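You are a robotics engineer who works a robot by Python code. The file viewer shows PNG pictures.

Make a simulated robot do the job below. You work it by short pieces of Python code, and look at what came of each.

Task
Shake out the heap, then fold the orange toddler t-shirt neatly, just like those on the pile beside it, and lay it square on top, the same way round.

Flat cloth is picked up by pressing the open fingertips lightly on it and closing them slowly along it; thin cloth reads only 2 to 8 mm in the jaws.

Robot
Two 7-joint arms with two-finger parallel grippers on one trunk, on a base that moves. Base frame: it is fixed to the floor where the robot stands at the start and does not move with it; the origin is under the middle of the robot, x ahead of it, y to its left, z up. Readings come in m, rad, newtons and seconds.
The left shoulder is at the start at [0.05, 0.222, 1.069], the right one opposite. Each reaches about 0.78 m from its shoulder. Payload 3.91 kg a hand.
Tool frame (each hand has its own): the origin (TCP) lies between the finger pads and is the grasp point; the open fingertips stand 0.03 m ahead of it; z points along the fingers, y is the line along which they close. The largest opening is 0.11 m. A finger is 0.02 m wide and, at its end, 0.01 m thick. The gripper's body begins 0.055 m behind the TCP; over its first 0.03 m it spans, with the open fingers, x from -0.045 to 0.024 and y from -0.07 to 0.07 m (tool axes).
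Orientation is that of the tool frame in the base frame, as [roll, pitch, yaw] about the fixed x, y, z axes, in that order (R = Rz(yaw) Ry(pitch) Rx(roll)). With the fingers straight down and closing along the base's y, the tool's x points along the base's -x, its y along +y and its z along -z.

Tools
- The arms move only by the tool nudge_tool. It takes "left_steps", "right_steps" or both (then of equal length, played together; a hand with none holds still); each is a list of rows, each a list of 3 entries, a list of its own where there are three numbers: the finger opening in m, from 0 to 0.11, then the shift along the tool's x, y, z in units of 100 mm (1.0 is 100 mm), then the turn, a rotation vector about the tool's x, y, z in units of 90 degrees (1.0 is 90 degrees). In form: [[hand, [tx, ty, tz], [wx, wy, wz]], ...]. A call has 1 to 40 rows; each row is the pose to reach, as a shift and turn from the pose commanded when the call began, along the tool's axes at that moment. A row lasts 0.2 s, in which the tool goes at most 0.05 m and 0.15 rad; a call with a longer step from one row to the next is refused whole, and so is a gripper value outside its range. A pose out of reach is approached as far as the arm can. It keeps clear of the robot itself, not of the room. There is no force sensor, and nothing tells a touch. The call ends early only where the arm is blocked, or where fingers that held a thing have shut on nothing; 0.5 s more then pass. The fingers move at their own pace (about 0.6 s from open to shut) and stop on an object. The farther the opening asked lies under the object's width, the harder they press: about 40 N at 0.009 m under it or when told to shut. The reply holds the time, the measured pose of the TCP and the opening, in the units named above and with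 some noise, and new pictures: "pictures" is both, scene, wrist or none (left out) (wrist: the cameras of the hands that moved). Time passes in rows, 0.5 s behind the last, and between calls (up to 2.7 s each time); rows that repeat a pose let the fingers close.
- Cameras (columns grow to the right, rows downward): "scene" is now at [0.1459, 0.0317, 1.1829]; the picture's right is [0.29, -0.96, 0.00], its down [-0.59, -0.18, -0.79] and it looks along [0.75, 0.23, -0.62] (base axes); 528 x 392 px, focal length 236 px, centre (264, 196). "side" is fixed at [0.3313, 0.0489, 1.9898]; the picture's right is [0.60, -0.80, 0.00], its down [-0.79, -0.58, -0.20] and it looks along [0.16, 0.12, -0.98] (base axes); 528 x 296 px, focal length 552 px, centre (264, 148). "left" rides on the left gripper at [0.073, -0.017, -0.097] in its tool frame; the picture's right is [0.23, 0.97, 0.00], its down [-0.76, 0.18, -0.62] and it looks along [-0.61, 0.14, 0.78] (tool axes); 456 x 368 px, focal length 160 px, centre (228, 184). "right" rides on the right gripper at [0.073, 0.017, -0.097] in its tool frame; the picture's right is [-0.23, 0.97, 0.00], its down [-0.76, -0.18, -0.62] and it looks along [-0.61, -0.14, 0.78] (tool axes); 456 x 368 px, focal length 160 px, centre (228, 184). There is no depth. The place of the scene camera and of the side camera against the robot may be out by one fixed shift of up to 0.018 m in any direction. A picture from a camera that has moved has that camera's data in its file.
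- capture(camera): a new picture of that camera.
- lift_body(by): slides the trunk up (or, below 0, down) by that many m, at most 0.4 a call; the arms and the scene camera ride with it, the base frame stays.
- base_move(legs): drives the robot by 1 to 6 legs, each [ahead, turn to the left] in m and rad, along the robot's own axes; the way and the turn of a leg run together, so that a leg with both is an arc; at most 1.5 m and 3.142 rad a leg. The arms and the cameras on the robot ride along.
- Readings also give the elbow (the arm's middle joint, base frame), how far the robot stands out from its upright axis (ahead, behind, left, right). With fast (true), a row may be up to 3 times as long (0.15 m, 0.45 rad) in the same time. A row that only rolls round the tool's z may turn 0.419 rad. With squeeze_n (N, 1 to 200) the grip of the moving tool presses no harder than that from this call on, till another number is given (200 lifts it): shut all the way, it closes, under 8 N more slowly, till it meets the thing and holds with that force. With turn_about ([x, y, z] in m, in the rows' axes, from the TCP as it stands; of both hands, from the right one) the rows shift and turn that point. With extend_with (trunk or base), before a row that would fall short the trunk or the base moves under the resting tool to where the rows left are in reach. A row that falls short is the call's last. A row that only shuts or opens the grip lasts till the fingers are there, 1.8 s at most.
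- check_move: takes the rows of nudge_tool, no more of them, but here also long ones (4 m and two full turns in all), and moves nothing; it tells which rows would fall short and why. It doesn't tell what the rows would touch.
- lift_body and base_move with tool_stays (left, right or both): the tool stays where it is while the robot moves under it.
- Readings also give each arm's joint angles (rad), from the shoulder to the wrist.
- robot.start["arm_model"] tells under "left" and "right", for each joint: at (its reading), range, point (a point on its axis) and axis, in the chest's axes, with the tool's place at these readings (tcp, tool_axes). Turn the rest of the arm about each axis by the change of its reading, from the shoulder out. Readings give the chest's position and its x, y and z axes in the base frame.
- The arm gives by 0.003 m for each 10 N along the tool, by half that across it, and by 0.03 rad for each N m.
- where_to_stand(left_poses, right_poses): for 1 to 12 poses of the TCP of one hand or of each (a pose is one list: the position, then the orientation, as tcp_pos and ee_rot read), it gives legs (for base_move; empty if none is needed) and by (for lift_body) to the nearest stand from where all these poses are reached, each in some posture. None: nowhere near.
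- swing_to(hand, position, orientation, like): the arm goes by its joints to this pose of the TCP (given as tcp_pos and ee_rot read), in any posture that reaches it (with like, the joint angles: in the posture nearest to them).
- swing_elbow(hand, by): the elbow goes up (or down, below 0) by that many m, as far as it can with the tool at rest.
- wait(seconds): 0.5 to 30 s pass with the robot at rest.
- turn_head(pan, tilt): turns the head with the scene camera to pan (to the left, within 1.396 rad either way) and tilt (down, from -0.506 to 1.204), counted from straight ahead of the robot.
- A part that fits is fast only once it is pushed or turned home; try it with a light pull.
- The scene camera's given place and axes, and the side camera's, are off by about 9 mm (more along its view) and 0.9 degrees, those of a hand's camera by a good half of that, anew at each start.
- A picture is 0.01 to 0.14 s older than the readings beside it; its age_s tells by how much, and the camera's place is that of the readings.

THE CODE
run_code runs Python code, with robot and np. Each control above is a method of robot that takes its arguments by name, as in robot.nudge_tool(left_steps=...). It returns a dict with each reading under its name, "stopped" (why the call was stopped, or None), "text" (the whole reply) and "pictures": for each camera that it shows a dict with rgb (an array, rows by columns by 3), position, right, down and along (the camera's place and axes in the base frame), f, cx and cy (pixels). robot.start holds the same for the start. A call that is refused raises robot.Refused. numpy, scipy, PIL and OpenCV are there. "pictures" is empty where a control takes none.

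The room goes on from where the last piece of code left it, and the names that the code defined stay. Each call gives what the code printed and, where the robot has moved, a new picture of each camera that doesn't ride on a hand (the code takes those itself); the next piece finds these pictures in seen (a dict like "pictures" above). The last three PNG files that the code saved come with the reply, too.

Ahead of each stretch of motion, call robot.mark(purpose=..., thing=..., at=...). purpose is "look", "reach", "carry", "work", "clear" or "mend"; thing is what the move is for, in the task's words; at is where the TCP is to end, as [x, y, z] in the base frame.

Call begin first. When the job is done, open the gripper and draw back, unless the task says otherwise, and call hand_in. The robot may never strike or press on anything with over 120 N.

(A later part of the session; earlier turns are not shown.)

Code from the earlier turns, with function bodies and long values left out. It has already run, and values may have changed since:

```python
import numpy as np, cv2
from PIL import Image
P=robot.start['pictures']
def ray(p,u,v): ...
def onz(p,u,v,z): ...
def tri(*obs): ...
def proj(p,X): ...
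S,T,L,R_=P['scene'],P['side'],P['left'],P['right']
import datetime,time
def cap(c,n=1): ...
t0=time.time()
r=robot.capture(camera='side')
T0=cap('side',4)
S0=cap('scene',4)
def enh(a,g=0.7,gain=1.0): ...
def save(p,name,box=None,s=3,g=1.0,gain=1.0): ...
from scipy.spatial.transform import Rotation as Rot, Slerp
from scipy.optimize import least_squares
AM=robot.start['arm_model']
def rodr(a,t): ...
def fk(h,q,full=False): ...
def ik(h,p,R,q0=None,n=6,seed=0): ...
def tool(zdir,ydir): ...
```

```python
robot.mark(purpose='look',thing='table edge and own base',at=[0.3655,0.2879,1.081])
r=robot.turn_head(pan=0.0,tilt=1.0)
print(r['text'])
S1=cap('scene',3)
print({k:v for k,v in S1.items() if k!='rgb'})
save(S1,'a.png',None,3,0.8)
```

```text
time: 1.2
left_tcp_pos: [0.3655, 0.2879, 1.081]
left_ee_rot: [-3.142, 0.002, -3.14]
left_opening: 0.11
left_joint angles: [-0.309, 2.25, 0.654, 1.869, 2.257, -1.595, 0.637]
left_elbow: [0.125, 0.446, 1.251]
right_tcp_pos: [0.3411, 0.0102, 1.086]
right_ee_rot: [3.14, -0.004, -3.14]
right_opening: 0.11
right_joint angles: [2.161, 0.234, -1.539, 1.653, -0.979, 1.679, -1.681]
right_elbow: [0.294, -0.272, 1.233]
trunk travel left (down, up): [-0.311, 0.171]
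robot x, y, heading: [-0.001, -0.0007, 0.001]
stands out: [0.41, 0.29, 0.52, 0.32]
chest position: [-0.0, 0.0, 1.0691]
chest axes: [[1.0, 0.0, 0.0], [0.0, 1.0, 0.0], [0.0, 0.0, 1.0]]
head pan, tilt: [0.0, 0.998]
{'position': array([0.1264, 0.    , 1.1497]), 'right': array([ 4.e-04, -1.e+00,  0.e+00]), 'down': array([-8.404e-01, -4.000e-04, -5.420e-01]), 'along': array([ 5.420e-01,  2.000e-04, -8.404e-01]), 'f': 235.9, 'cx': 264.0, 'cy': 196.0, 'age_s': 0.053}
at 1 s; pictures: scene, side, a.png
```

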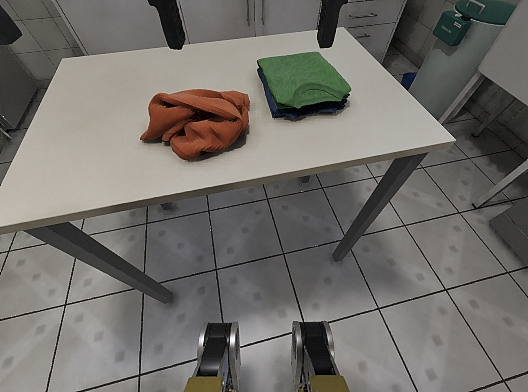

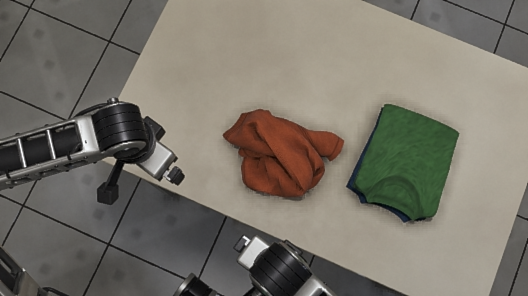

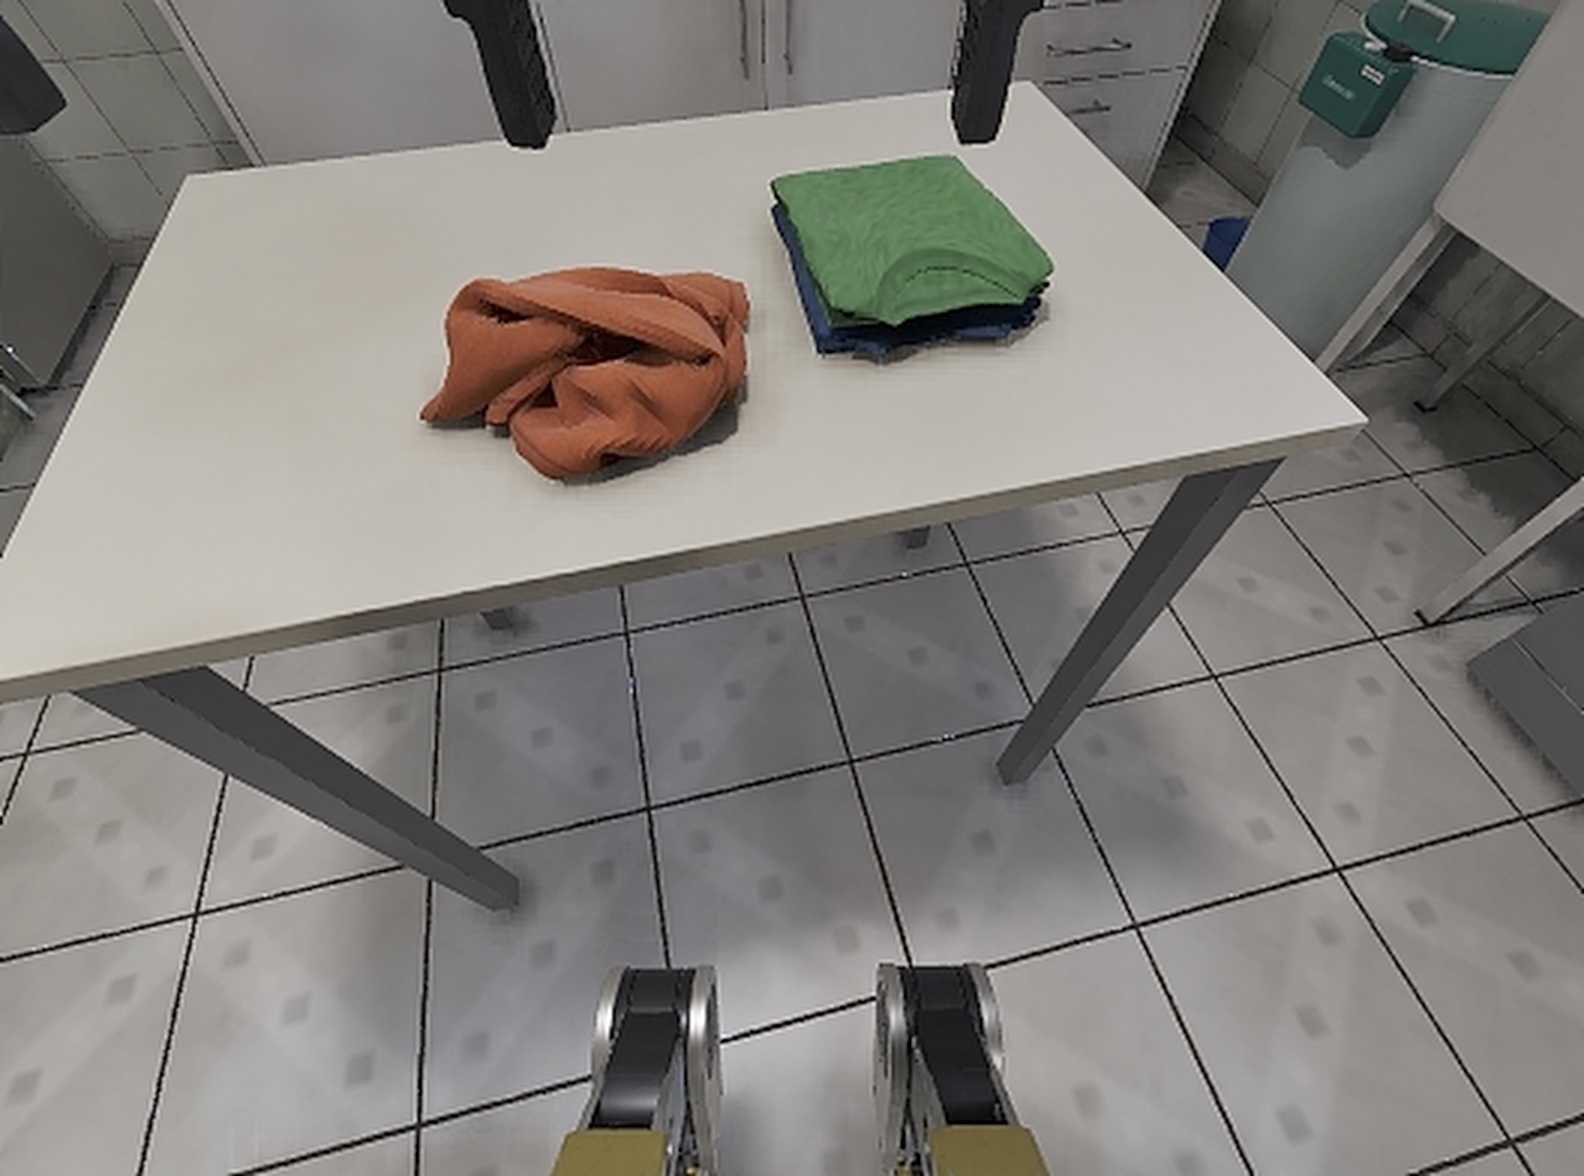

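```python
for u,v in [(648,808),(851,762),(628,632),(803,598),(1137,925),(1338,869),(195,913),(419,1125)]:
    print(onz(S1,u/3,v/3,0).round(3))
for u,v in [(186,175),(1031,82),(1367,421)]:
    print(onz(S1,u/3,v/3,0.78).round(3))
for u,v in [(329,124),(327,735),(1513,74)]:
    print('side',onz(T0,u/3,v/3,0).round(3))
L0=cap('left',4);R0=cap('right',4)
print({k:v for k,v in L0.items() if k!='rgb'})
```

```text
[0.446 0.232 0.   ]
[ 0.522 -0.098  0.   ]
[0.77  0.305 0.   ]
[ 0.845 -0.021  0.   ]
[ 0.275 -0.51   0.   ]
[ 0.354 -0.84   0.   ]
[0.291 0.89  0.   ]
[0.038 0.484 0.   ]
[0.854 0.604 0.78 ]
[ 1.059 -0.275  0.78 ]
[ 0.511 -0.421  0.78 ]
side [0.648 1.02  0.   ]
side [0.054 0.528 0.   ]
side [ 1.607 -0.16   0.   ]
{'position': array([0.293 , 0.2707, 1.1776]), 'right': array([-0.2288,  0.9735,  0.    ]), 'down': array([0.7607, 0.1788, 0.624 ]), 'along': array([ 0.6074,  0.1427, -0.7815]), 'f': 160.3, 'cx': 228.0, 'cy': 184.0, 'age_s': 0.027}
at 1 s; pictures: none, as the robot has not moved
```

```python
from scipy.ndimage import map_coordinates, gaussian_filter
def corr(p,c):
    # c: 3 shift in cam axes, 3 rotvec in cam axes
    A=np.c_[p['right'],p['down'],p['along']].astype(float)
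    U,_,Vt=np.linalg.svd(A);A=U@Vt
    q=dict(p);q['position']=np.array(p['position'])+A@c[:3]
    B=A@Rot.from_rotvec(c[3:6]).as_matrix();q['right'],q['down'],q['along']=B.T
    return q
def projN(p,X):
    d=np.asarray(X)-p['position'];z=d@p['along']
    return np.stack([p['cx']+p['f']*(d@p['right'])/z,p['cy']+p['f']*(d@p['down'])/z],-1),z
def onzN(p,uv,z):
    uv=np.asarray(uv,float)
    d=p['along']+np.outer((uv[:,0]-p['cx'])/p['f'],p['right'])+np.outer((uv[:,1]-p['cy'])/p['f'],p['down'])
    return p['position']+d*((z-p['position'][2])/d[:,2])[:,None]
# convention: continuous pixel coords, pixel i covers [i,i+1]
def samp(g,uv): return map_coordinates(g,[uv[...,1]-.5,uv[...,0]-.5],order=1,mode='nearest')
a0=0.228
def R2(a): return np.array([[np.cos(a),-np.sin(a)],[np.sin(a),np.cos(a)]])
g0=R2(a0).T@np.array([0.446,0.232])
# world params: a, zt, X0,X1,Y0,Y1, ga,pitch,gx,gy
W0=np.array([a0,0.78,0.397,0.968,-0.53,0.396,a0,0.334,g0[0],g0[1]])
def lines(W):
    a,zt,X0,X1,Y0,Y1,ga,pt,gx,gy=W;Ls=[]
    def mk(a,p,q,z): return np.r_[R2(a)@p,z],np.r_[R2(a)@q,z]
    Ls+=[('t',)+mk(a,[X0,Y0],[X0,Y1],zt),('t',)+mk(a,[X1,Y0],[X1,Y1],zt),('t',)+mk(a,[X0,Y0],[X1,Y0],zt),('t',)+mk(a,[X0,Y1],[X1,Y1],zt)]
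    for i in range(-3,5): Ls.append(('g',)+mk(ga,[gx+i*pt,-1.6],[gx+i*pt,1.6],0))
    for i in range(-5,4): Ls.append(('g',)+mk(ga,[-0.6,gy+i*pt],[1.9,gy+i*pt],0))
    return Ls
def extract(p,W,rad):
    g=gaussian_filter(np.asarray(p['rgb'],float).mean(2),0.6);H,Wd=g.shape;out=[]
    for li,(k,A,B) in enumerate(lines(W)):
        t=np.linspace(0.02,0.98,160 if k=='g' else 90);X=A+np.outer(t,B-A);uv,z=projN(p,X);uv2,_=projN(p,X+1e-3*(B-A))
        for x,u,u2,zz in zip(X,uv,uv2,z):
            if zz<0.1 or not(5<u[0]<Wd-5 and 5<u[1]<H-5):continue
            d=(u2-u)/np.linalg.norm(u2-u);n=np.array([-d[1],d[0]]);s=np.arange(-rad-2,rad+2.01,.25)
            pr=np.mean([samp(g,u+np.outer(s,n)+o*d) for o in(-2,-1,0,1,2)],0)
            if k=='g':
                sc=np.minimum(pr[:-16],pr[16:])-pr[8:-8];ss=s[8:-8];i=sc.argmax()
                if sc[i]<10 or pr[i]<50 or abs(pr[i]-pr[i+16])>12 or i in(0,len(sc)-1):continue
                sc=(pr[:-16]+pr[16:])/2-pr[8:-8];j=max(i-2,0)+sc[max(i-2,0):i+3].argmax()
                out.append((li,)+tuple(u+ss[j]*n))
            else:
                c=projN(p,np.r_[R2(W[0])@[0.7,0],W[1]][None])[0][0];sg=np.sign((c-u)@n)
                gr=sg*(pr[2:]-pr[:-2]);ss=s[1:-1];i=gr.argmax()
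                if gr[i]<5 or i<6 or i>len(gr)-7:continue
                ins=pr[i+1+int(sg*6)]
                if ins<135:continue
                out.append((li,)+tuple(u+ss[i]*n))
    return np.array(out)
views=[('scene',S0),('scene',S1),('side',T0),('left',L0),('right',R0)]
names=['scene','side','left','right']
def unpack(x): return {n:x[6*i:6*i+6] for i,n in enumerate(names)},x[24:34]
sig=np.r_[[.01,.01,.012,.012,.012,.012]*2,[.004,.004,.005,.007,.007,.007]*2]
def lres(q,Ls,ob):
    r=np.zeros(len(ob))
    for li in np.unique(ob[:,0]).astype(int):
        m=ob[:,0]==li;_,A,B=Ls[li];n=np.cross(A-q['position'],B-q['position'])
        l=np.array([n@q['right'],n@q['down'],n@q['along']]);l/=np.hypot(l[0],l[1])
        r[m]=l[0]*(ob[m,1]-q['cx'])+l[1]*(ob[m,2]-q['cy'])+l[2]*q['f']
    return r
x=np.r_[np.zeros(24),W0]
for rad in (14,8,4,2.5):
    C,W=unpack(x);obs=[extract(corr(p,C[n]),W,rad) for n,p in views]
    def f(x):
        C,W=unpack(x);Ls=lines(W)
        rr=np.concatenate([lres(corr(p,C[n]),Ls,ob) for (n,p),ob in zip(views,obs)])
        s=max(rad/8,0.4);rr=np.sign(rr)*s*np.sqrt(np.log1p((rr/s)**2))
        return np.r_[rr/0.8,x[:24]/sig]
    x=least_squares(f,x,x_scale=0.01).x
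    C,W=unpack(x);print(rad,[len(o) for o in obs],[np.median(abs(lres(corr(p,C[n]),lines(W),ob))).round(2) for (n,p),ob in zip(views,obs)])
print(W.round(4));[print(n,C[n].round(4)) for n in names]
ims=[]
for (n,p),ob in zip(views[1:],obs[1:]):
    im=cv2.resize(np.asarray(p['rgb']).astype(np.uint8),None,fx=1.5,fy=1.5).copy();r=lres(corr(p,C[n]),lines(W),ob)
    for o,e in zip(ob,r): cv2.circle(im,(int(o[1]*1.5),int(o[2]*1.5)),1,(0,255,0) if abs(e)<0.6 else (255,0,0),-1)
    c=np.zeros((590,795,3),np.uint8);c[:im.shape[0],:im.shape[1]]=im;ims.append(c)
Image.fromarray(np.vstack([np.hstack(ims[:2]),np.hstack(ims[2:])])).save('a.png')
```

```text
14 [765, 1094, 363, 601, 623] [np.float64(0.14), np.float64(0.08), np.float64(0.08), np.float64(0.15), np.float64(0.09)]
8 [734, 1062, 422, 564, 605] [np.float64(0.02), np.float64(0.01), np.float64(0.03), np.float64(0.06), np.float64(0.02)]
4 [724, 1048, 415, 534, 585] [np.float64(0.01), np.float64(0.01), np.float64(0.01), np.float64(0.01), np.float64(0.01)]
2.5 [719, 1041, 412, 528, 576] [np.float64(0.01), np.float64(0.0), np.float64(0.01), np.float64(0.01), np.float64(0.01)]
[ 0.2239  0.8014  0.3892  0.9684 -0.5058  0.3928  0.2245  0.3403  0.5088
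  0.1274]
scene [-0.0022  0.006  -0.0045  0.0224  0.0006  0.0107]
side [ 0.0024  0.004   0.0008 -0.0074  0.0138 -0.0016]
left [ 0.0016  0.0015 -0.0028  0.0073 -0.0047 -0.0015]
right [-0.0008 -0.0018 -0.0038  0.0019 -0.0008  0.0014]
at 1 s; pictures: a.png
```

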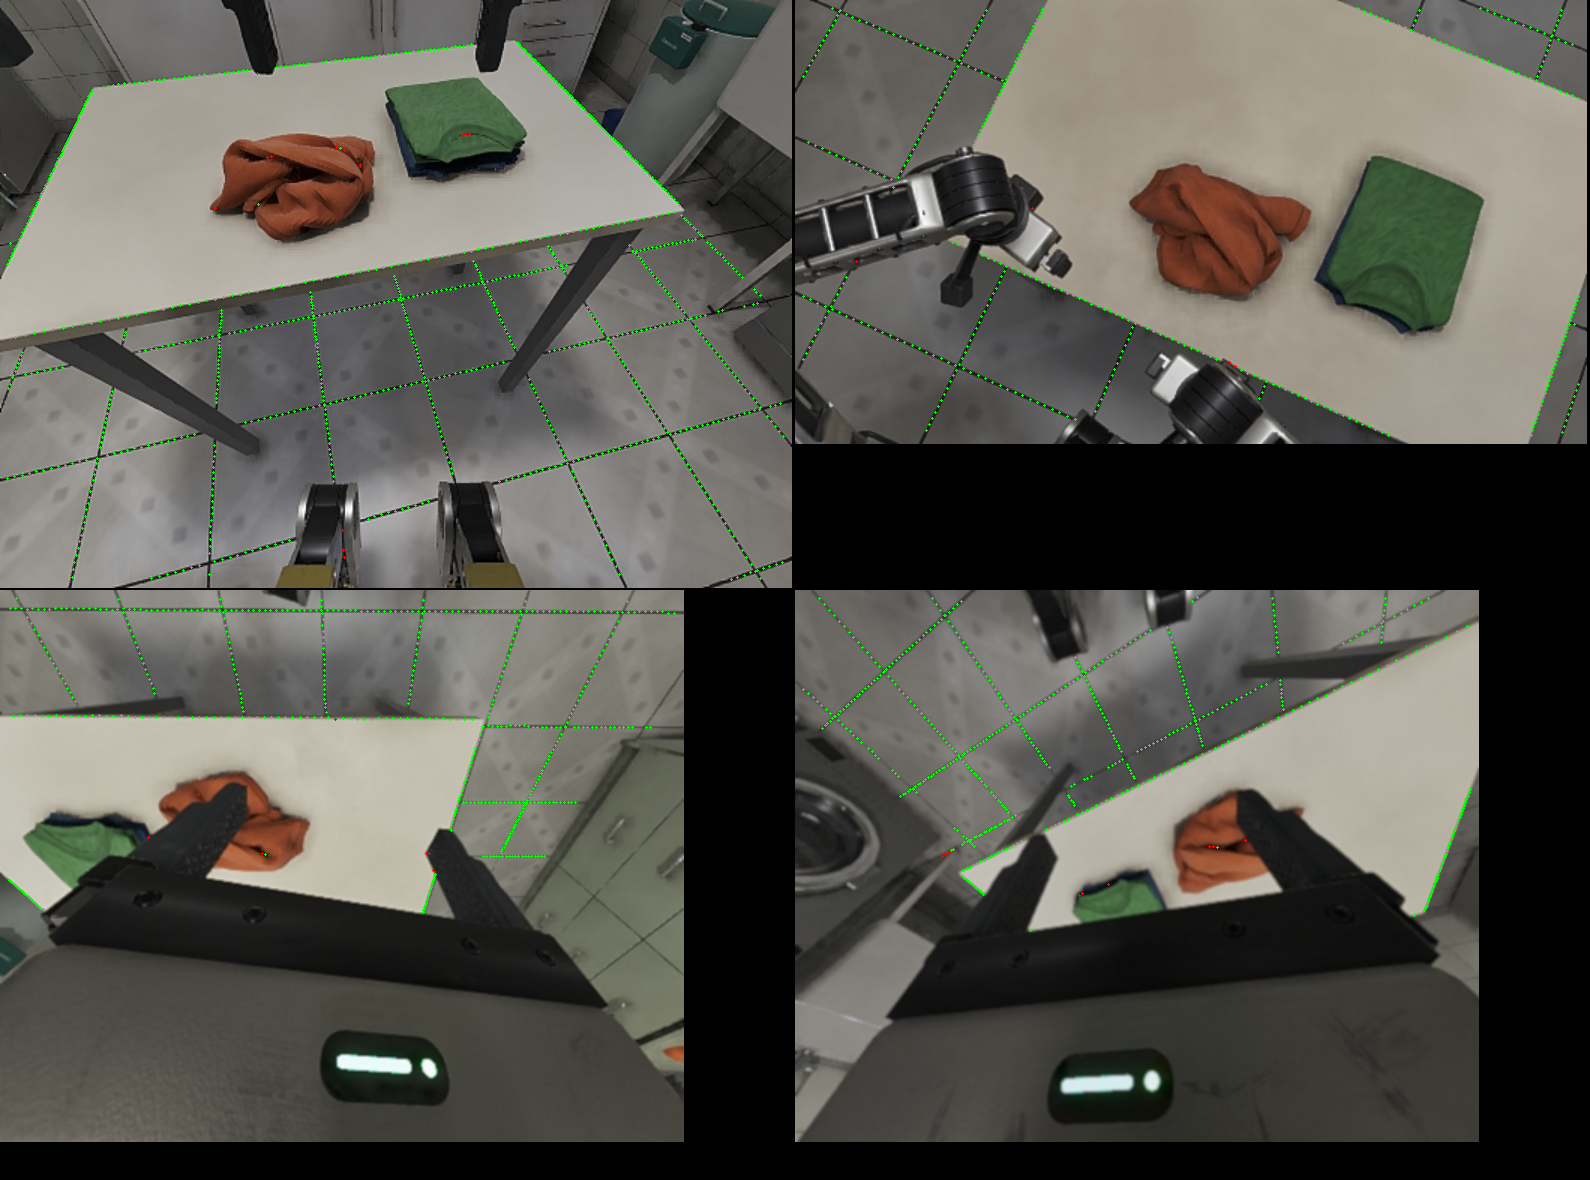

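```python
CAL,WW=unpack(x.copy()); A_T=WW[0]; ZT=WW[1]
RT=np.eye(3);RT[:2,:2]=R2(A_T)   # table axes -> base
def t2b(p): return RT@np.asarray(p,float)
def b2t(p): return RT.T@np.asarray(p,float)
def cc(p,n):
    q=corr(p,CAL[n])
    for k in('position','right','down','along'): q[k]=b2t(q[k])
    q['name']=n;return q     # camera in table axes
def get(n,k=3): return cc(cap(n,k),n)
def ortho(q,z,box=(0.33,1.0,-0.45,0.45),res=0.00065,grid=0.05,g=0.8,gain=1.1,name=None,pts=None):
    X0,X1,Y0,Y1=box;xs=np.arange(X1,X0,-res);ys=np.arange(Y1,Y0,-res)
    XX,YY=np.meshgrid(xs,ys,indexing='ij');uv,zz=projN(q,np.stack([XX,YY,np.full_like(XX,z)],-1))
    uv[zz<0.01]=-99
    im=cv2.remap(np.asarray(q['rgb'],np.float32),(uv[...,0]-.5).astype(np.float32),(uv[...,1]-.5).astype(np.float32),cv2.INTER_LANCZOS4)
    im=enh(np.clip(im,0,255),g,gain).astype(np.uint8).copy()
    if grid:
        ov=im.copy()
        for X in np.arange(np.ceil(X0/grid)*grid,X1,grid):
            r=int(round((X1-X)/res));cv2.line(ov,(0,r),(im.shape[1],r),(0,0,255),1);cv2.putText(im,'%.2f'%X,(2,r-2),0,0.45,(0,0,160),1);cv2.putText(ov,'%.2f'%X,(2,r-2),0,0.45,(0,0,160),1)
        for Y in np.arange(np.ceil(Y0/grid)*grid,Y1,grid):
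            c=int(round((Y1-Y)/res));cv2.line(ov,(c,0),(c,im.shape[0]),(0,0,255),1);cv2.putText(im,'%.2f'%Y,(c+2,12),0,0.45,(0,0,160),1);cv2.putText(ov,'%.2f'%Y,(c+2,12),0,0.45,(0,0,160),1)
        im=cv2.addWeighted(im,0.75,ov,0.25,0)
    if pts is not None:
        for p in pts: cv2.circle(im,(int((Y1-p[1])/res),int((X1-p[0])/res)),4,(0,255,255),1)
    if name: Image.fromarray(im).save(name)
    return im
Sa,Sb,Ta,La,Ra=cc(S0,'scene'),cc(S1,'scene'),cc(T0,'side'),cc(L0,'left'),cc(R0,'right')
def fingerpts(pos,R,op):
    return [pos+R@np.array([sx*0.01,sy*(op/2+t),0.03]) for sy in(-1,1) for sx,t in((-1,0),(1,0),(1,0.01),(-1,0.01))]
def crop(q,box,s,pts=(),g=0.7):
    a=cv2.resize(np.asarray(q['rgb'],np.float32)[box[1]:box[3],box[0]:box[2]],None,fx=s,fy=s,interpolation=cv2.INTER_LANCZOS4)
    a=enh(np.clip(a,0,255),g).astype(np.uint8).copy()
    for p in pts:
        u=proj(q,p);cv2.circle(a,(int((u[0]-box[0])*s),int((u[1]-box[1])*s)),3,(255,0,255),-1)
    return a
fp={h:fingerpts(b2t(np.array(AM[h]['tcp'])+[0,0,1.0691]),RT.T@np.array(AM[h]['tool_axes']).T,0.11) for h in('left','right')}
Image.fromarray(np.vstack([crop(La,(120,110,340,200),6,fp['left']),crop(Ra,(120,110,340,200),6,fp['right'])])).save('a.png')
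Image.fromarray(crop(Sa,(50,100,460,220),3,fp['left']+fp['right'])).save('b.png')
ortho(Ta,0.83,name='c.png')
S,T,L,R_=Sa,Ta,La,Ra
print('collar tip',tri((S,190+123/5,140+398/5),(T,200+115/5,70+327/5),(L,619/3,463/3),(R_,1017/3,438/3)))
print('collar tip2',tri((T,200+210/5,70+217/5),(L,95+1068/10,110+640/10)))
print('cuff far',tri((T,212+1187/9,98+383/9),(S,205+1125/10,175+212/10)))
print('cuff near',tri((T,212+1068/9,98+568/9),(S,205+1108/10,175+345/10)))
print('green far-left',tri((S,190+703/5,140+140/5),(T,200+922/5,70+173/5)))
print('green far-right',tri((S,190+1005/5,140+143/5),(T,200+1297/5,70+317/5)))
print('green collar L',tri((S,190+888/5,140+401/5),(T,200+838/5,70+660/5),(L,195/3,463/3),(R_,652/3,578/3)))
print('green collar R',tri((S,190+1125/5,140+404/5),(T,200+1068/5,70+750/5),(L,75/3,466/3)))
print('blue near-left',tri((S,190+748/5,140+417/5),(T,200+732/5,70+582/5),(L,291/3,466/3),(R_,706/3,560/3)))
```

```text
collar tip (array([0.5439, 0.1436, 0.8069]), [0.0001, 0.0007, 0.0018, 0.0011])
collar tip2 (array([0.6071, 0.1259, 0.8032]), [0.0009, 0.0009])
cuff far (array([ 0.6388, -0.1041,  0.8142]), [0.0014, 0.0014])
cuff near (array([ 0.5853, -0.0943,  0.8135]), [0.0008, 0.0008])
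green far-left (array([ 0.7415, -0.1516,  0.8398]), [0.0, 0.0])
green far-right (array([ 0.7473, -0.3224,  0.8391]), [0.0, 0.0])
green collar L (array([ 0.5318, -0.197 ,  0.8312]), [0.0013, 0.0005, 0.0001, 0.0014])
green collar R (array([ 0.5362, -0.299 ,  0.8307]), [0.0007, 0.0001, 0.0007])
blue near-left (array([ 0.5502, -0.1465,  0.804 ]), [0.0006, 0.0004, 0.0016, 0.0025])
at 1 s; pictures: a.png, b.png, c.png
```

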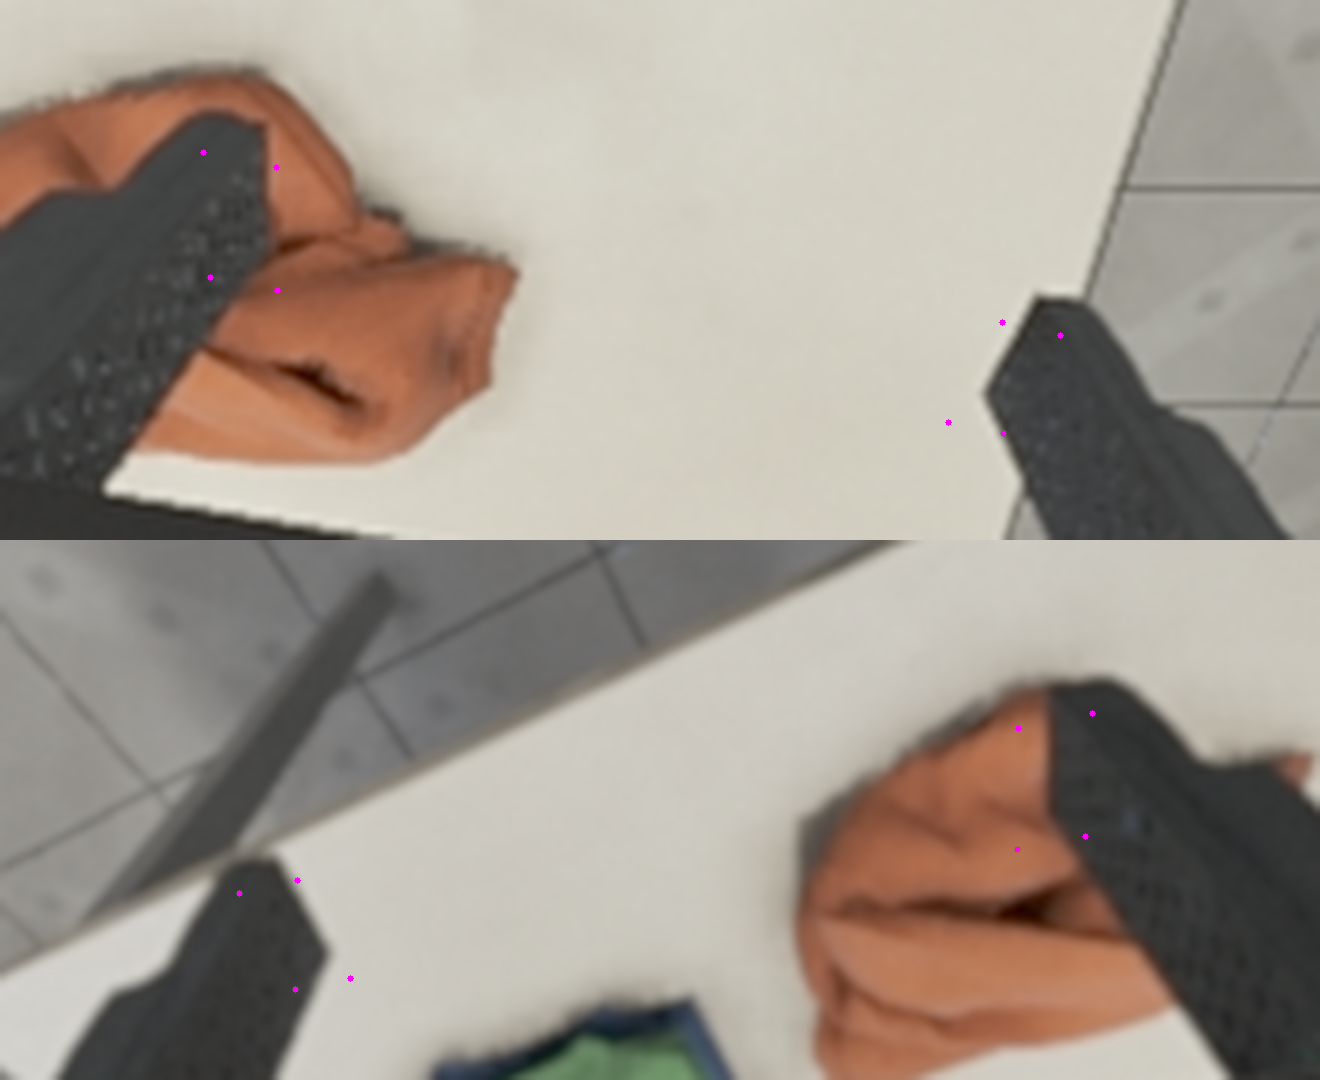

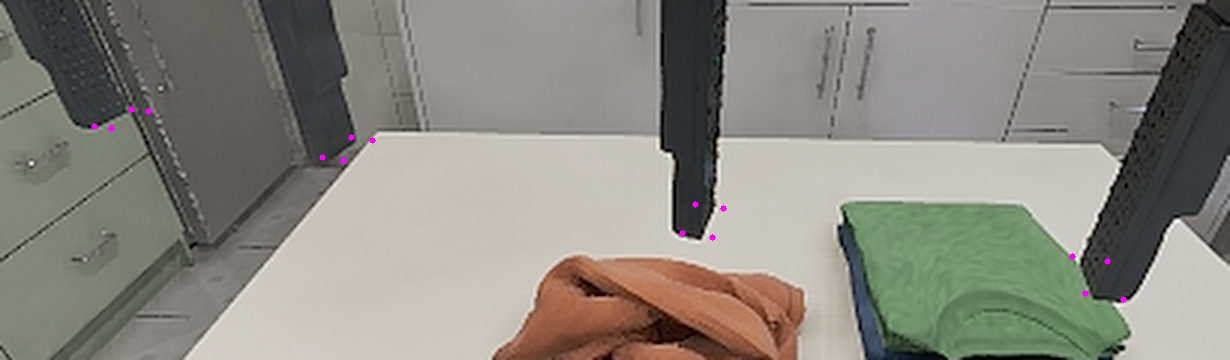

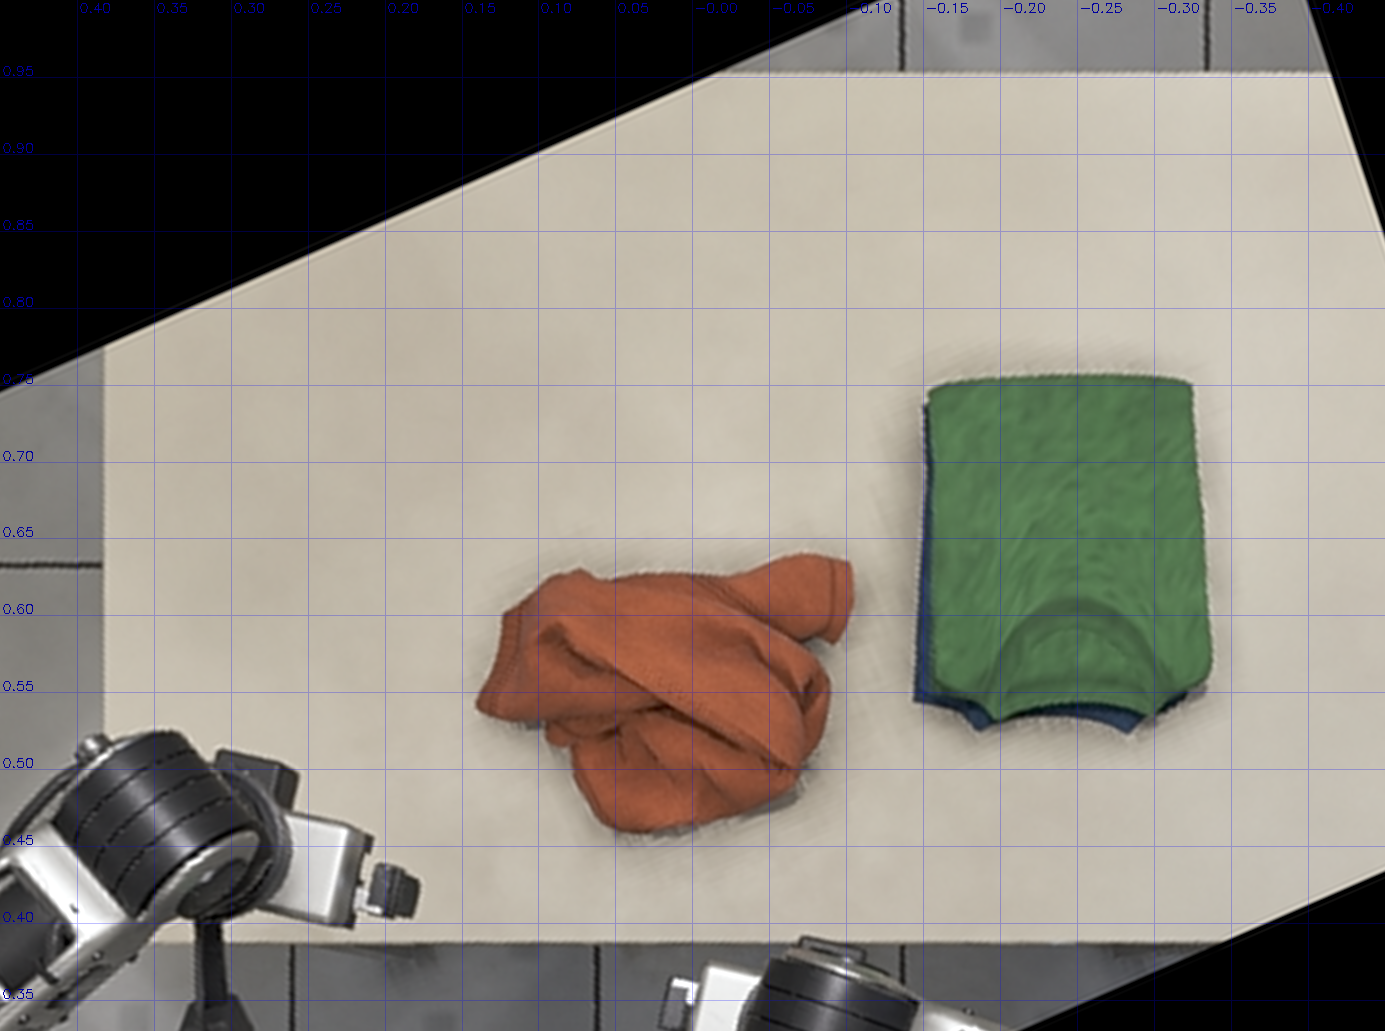

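```python
a=np.hstack([crop(Sa,(262,150,302,190),12,fp['right'],0.5),crop(Sa,(400,168,440,208),12,fp['right'],0.5),crop(Sa,(62,112,102,152),12,fp['left'],0.5)])
b=np.hstack([crop(Sb,(155,20,195,60),12,fp['right'],0.5),crop(Sb,(305,20,345,60),12,fp['right'],0.5),crop(Sa,(140,122,180,162),12,fp['left'],0.5)])
Image.fromarray(np.vstack([a,b])).save('a.png')
save(Sb,'b.png',(245,40,365,130),11,0.6)
```

```text
at 1 s; pictures: a.png, b.png
```

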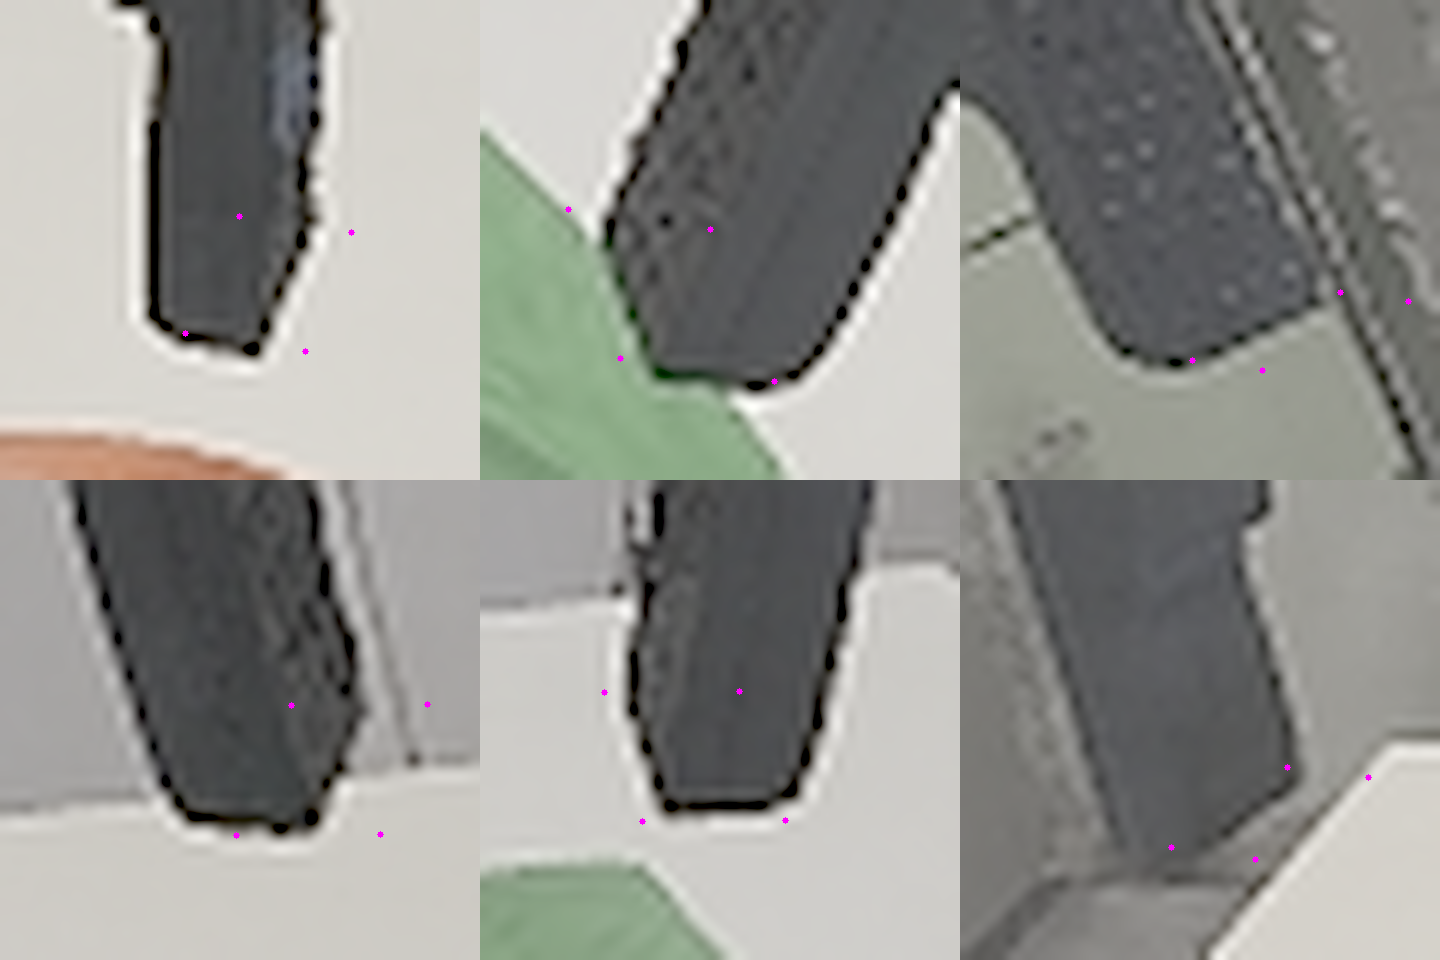

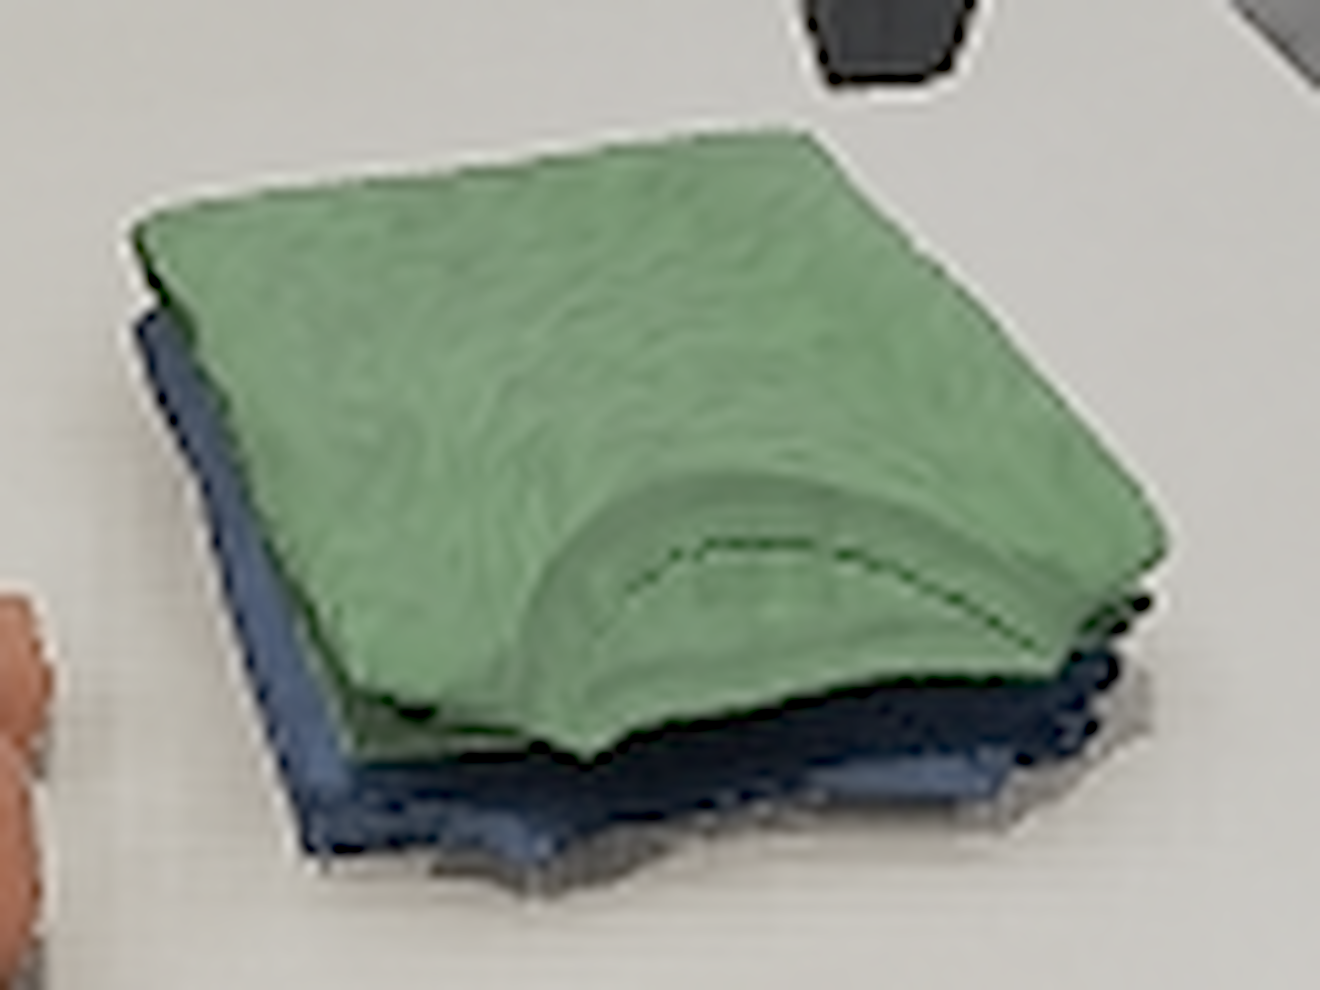

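```python
# (view index, hand, sx, sy, u, v)
FO=[(3,'left',1,-1,120+264/6,110+125/6),(3,'left',-1,-1,120+270/6,110+243/6),(3,'left',1,1,120+1037/6,110+296/6),(3,'left',-1,1,120+985/6,110+393/6),
(4,'right',1,-1,120+275/6,110+318/6),(4,'right',-1,-1,120+329/6,110+411/6),(4,'right',1,1,120+1050/6,110+148/6),(4,'right',-1,1,120+1052/6,110+272/6),
(0,'right',1,1,262+264/12,150+358/12),(0,'right',-1,1,262+315/12,150+238/12),(0,'right',1,-1,400+172/12,168+381/12),(0,'right',-1,-1,400+122/12,168+238/12),
(1,'right',1,1,155+320/12,20+352/12),(1,'right',-1,1,155+368/12,20+225/12),(1,'right',1,-1,305+182/12,20+333/12),(1,'right',-1,-1,305+146/12,20+210/12),
(0,'left',-1,1,62+378/12,112+300/12)]
def f2(y):
    C,W=unpack(y[:34]);Ls=lines(W);hx,hy,hz,ox=y[34:38]
    rr=np.concatenate([lres(corr(p,C[n]),Ls,ob) for (n,p),ob in zip(views,obs)])
    s=0.4;rr=np.sign(rr)*s*np.sqrt(np.log1p((rr/s)**2))
    e=[]
    for vi,h,sx,sy,u,v in FO:
        n,p=views[vi];X=np.array(AM[h]['tcp'])+[0,0,1.0691]+y[38:41]*(h=='left')+y[41:44]*(h=='right')+np.array(AM[h]['tool_axes']).T@[sx*hx+ox,sy*hy,hz]
        if vi>=3: X=X-(y[38:41] if h=='left' else y[41:44])
        e+=list(proj(corr(p,C[n]),X)-[u,v])
    f2.e=np.array(e)
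    return np.r_[rr/1.0,y[:24]/sig,np.array(e)/0.6,(hz-0.03)/0.001,ox/0.001,y[38:44]/0.001]
y=least_squares(f2,np.r_[x,0.01,0.058,0.03,0,np.zeros(6)],x_scale=0.01).x;f2(y)
print(y[34:].round(4),f2.e.round(1));C,W=unpack(y[:34]);print(W.round(4));[print(n,C[n].round(4)) for n in names]
```

```text
[ 0.0094  0.0572  0.0285  0.0029  0.      0.0003  0.0008  0.0012 -0.0005
  0.0004] [ 0.3  0.2 -0.4  0.9  0.1 -0.1 -0.2  0.1  0.5 -0.3  0.2  0.2 -0.   0.3
 -0.8 -0.4 -0.2 -0.2 -0.5  0.3  0.3 -0.4  0.1 -0.4 -0.2 -0.1 -0.2  0.2
  0.3  0.4  0.2  0.5  0.2  0.4]
[ 0.2237  0.8004  0.3919  0.9728 -0.5094  0.3926  0.2246  0.3406  0.51
  0.1258]
scene [-0.0004  0.0042 -0.0039  0.022   0.0005  0.0106]
side [ 0.0056 -0.     -0.0019 -0.0091  0.0134 -0.0018]
left [-0.      0.0052 -0.0017  0.0094 -0.0045 -0.0015]
right [-0.0019  0.0013 -0.0023  0.0034 -0.0007  0.0012]
at 1 s; pictures: none, as the robot has not moved
```

```python
CAL,WW=unpack(y[:34].copy()); A_T=0.224; ZT=0.8004
RT=np.eye(3);RT[:2,:2]=R2(A_T)
Sa,Sb,Ta,La,Ra=cc(S0,'scene'),cc(S1,'scene'),cc(T0,'side'),cc(L0,'left'),cc(R0,'right')
goal=t2b([0.17,0.11,0]);d=goal[:2]-np.array([-0.001,-0.0007]);hd=np.arctan2(d[1],d[0])
legs=[[0.0,float(hd-0.001)],[float(np.linalg.norm(d)),0.0],[0.0,float(A_T-hd)]];print(legs)
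robot.mark(purpose='reach',thing='orange toddler t-shirt (heap)',at=[float(v) for v in t2b([0.17+0.3655,0.11+0.288,1.081])])
r=robot.base_move(legs=legs);print(r['text'])
```

```text
[[0.0, 0.7961872710268467], [0.20368393807284332, 0.0], [0.0, -0.5731872710268467]]
time: 6.6
left_tcp_pos: [0.4348, 0.5069, 1.0811]
left_ee_rot: [3.142, 0.0, -2.918]
left_opening: 0.11
left_joint angles: [-0.309, 2.25, 0.654, 1.871, 2.257, -1.595, 0.639]
left_elbow: [0.165, 0.609, 1.252]
right_tcp_pos: [0.472, 0.2308, 1.0859]
right_ee_rot: [3.138, -0.003, -2.918]
right_opening: 0.11
right_joint angles: [2.159, 0.236, -1.538, 1.655, -0.979, 1.679, -1.681]
right_elbow: [0.489, -0.055, 1.233]
trunk travel left (down, up): [-0.311, 0.171]
robot x, y, heading: [0.1441, 0.1471, 0.217]
stands out: [0.41, 0.29, 0.52, 0.32]
chest position: [0.1417, 0.1461, 1.0691]
chest axes: [[0.9755, 0.2198, 0.0001], [-0.2198, 0.9755, -0.0001], [-0.0001, 0.0001, 1.0]]
head pan, tilt: [0.0, 0.998]
at 7 s; pictures: scene, side
```

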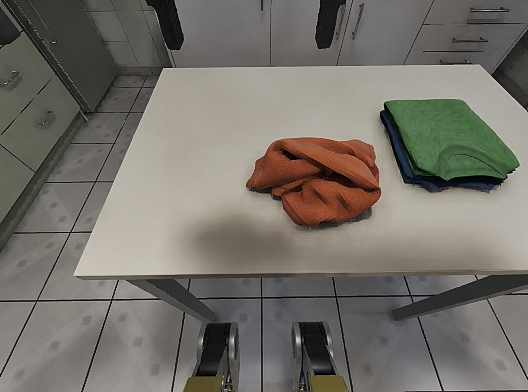

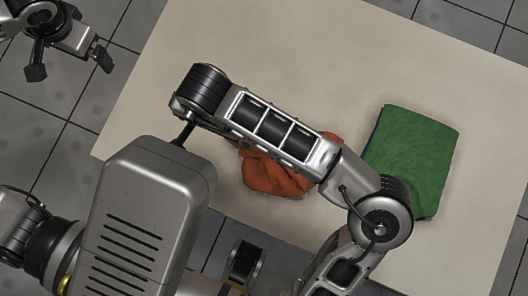

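```python
last=r
S2r,L2r,R2r=cap('scene',4),cap('left',3),cap('right',3)
views+= [('scene',S2r),('left',L2r),('right',R2r)]
obs+=[extract(corr(p,CAL[n]),WW,4) for n,p in views[5:]]
print([np.median(abs(lres(corr(p,CAL[n]),lines(WW),ob))).round(2) for (n,p),ob in zip(views,obs)])
y=least_squares(f2,y,x_scale=0.01).x;f2(y)
print(y[34:].round(4),f2.e.round(1));C,W=unpack(y[:34]);print(W.round(4));[print(n,C[n].round(4)) for n in names]
CAL,WW=unpack(y[:34].copy())
print([np.median(abs(lres(corr(p,CAL[n]),lines(WW),ob))).round(2) for (n,p),ob in zip(views,obs)])
S2,L2,R2c=cc(S2r,'scene'),cc(L2r,'left'),cc(R2r,'right')
Sa,Sb,Ta,La,Ra=cc(S0,'scene'),cc(S1,'scene'),cc(T0,'side'),cc(L0,'left'),cc(R0,'right')
save(S2,'a.png',(235,125,395,235),9,0.75)
save(R2c,'b.png',(100,80,300,230),7,0.75)
```

```text
[np.float64(0.15), np.float64(0.05), np.float64(0.06), np.float64(0.09), np.float64(0.02), np.float64(0.25), np.float64(0.25), np.float64(0.25)]
[ 0.0094  0.0572  0.0285  0.0029  0.0005  0.      0.0011  0.0017 -0.0011
  0.0008] [ 0.2  0.3 -0.5  1.   0.  -0.1 -0.2  0.1  0.4 -0.2  0.2  0.3 -0.1  0.3
 -0.9 -0.3 -0.1 -0.  -0.4  0.5  0.3 -0.3  0.1 -0.3 -0.3 -0.1 -0.3  0.1
  0.2  0.4  0.1  0.4 -0.   0.6]
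[ 0.2237  0.8017  0.3918  0.9713 -0.5094  0.3904  0.2241  0.3406  0.5108
  0.1248]
scene [ 0.0002  0.0036 -0.0039  0.0223  0.0009  0.0108]
side [ 0.0064  0.002  -0.0007 -0.008   0.0136 -0.0013]
left [ 0.0002  0.005  -0.0016  0.0082 -0.0053 -0.0013]
right [-0.0018  0.0012 -0.0022  0.0024 -0.0012  0.0017]
[np.float64(0.16), np.float64(0.05), np.float64(0.03), np.float64(0.15), np.float64(0.08), np.float64(0.09), np.float64(0.12), np.float64(0.12)]
at 7 s; pictures: a.png, b.png
```

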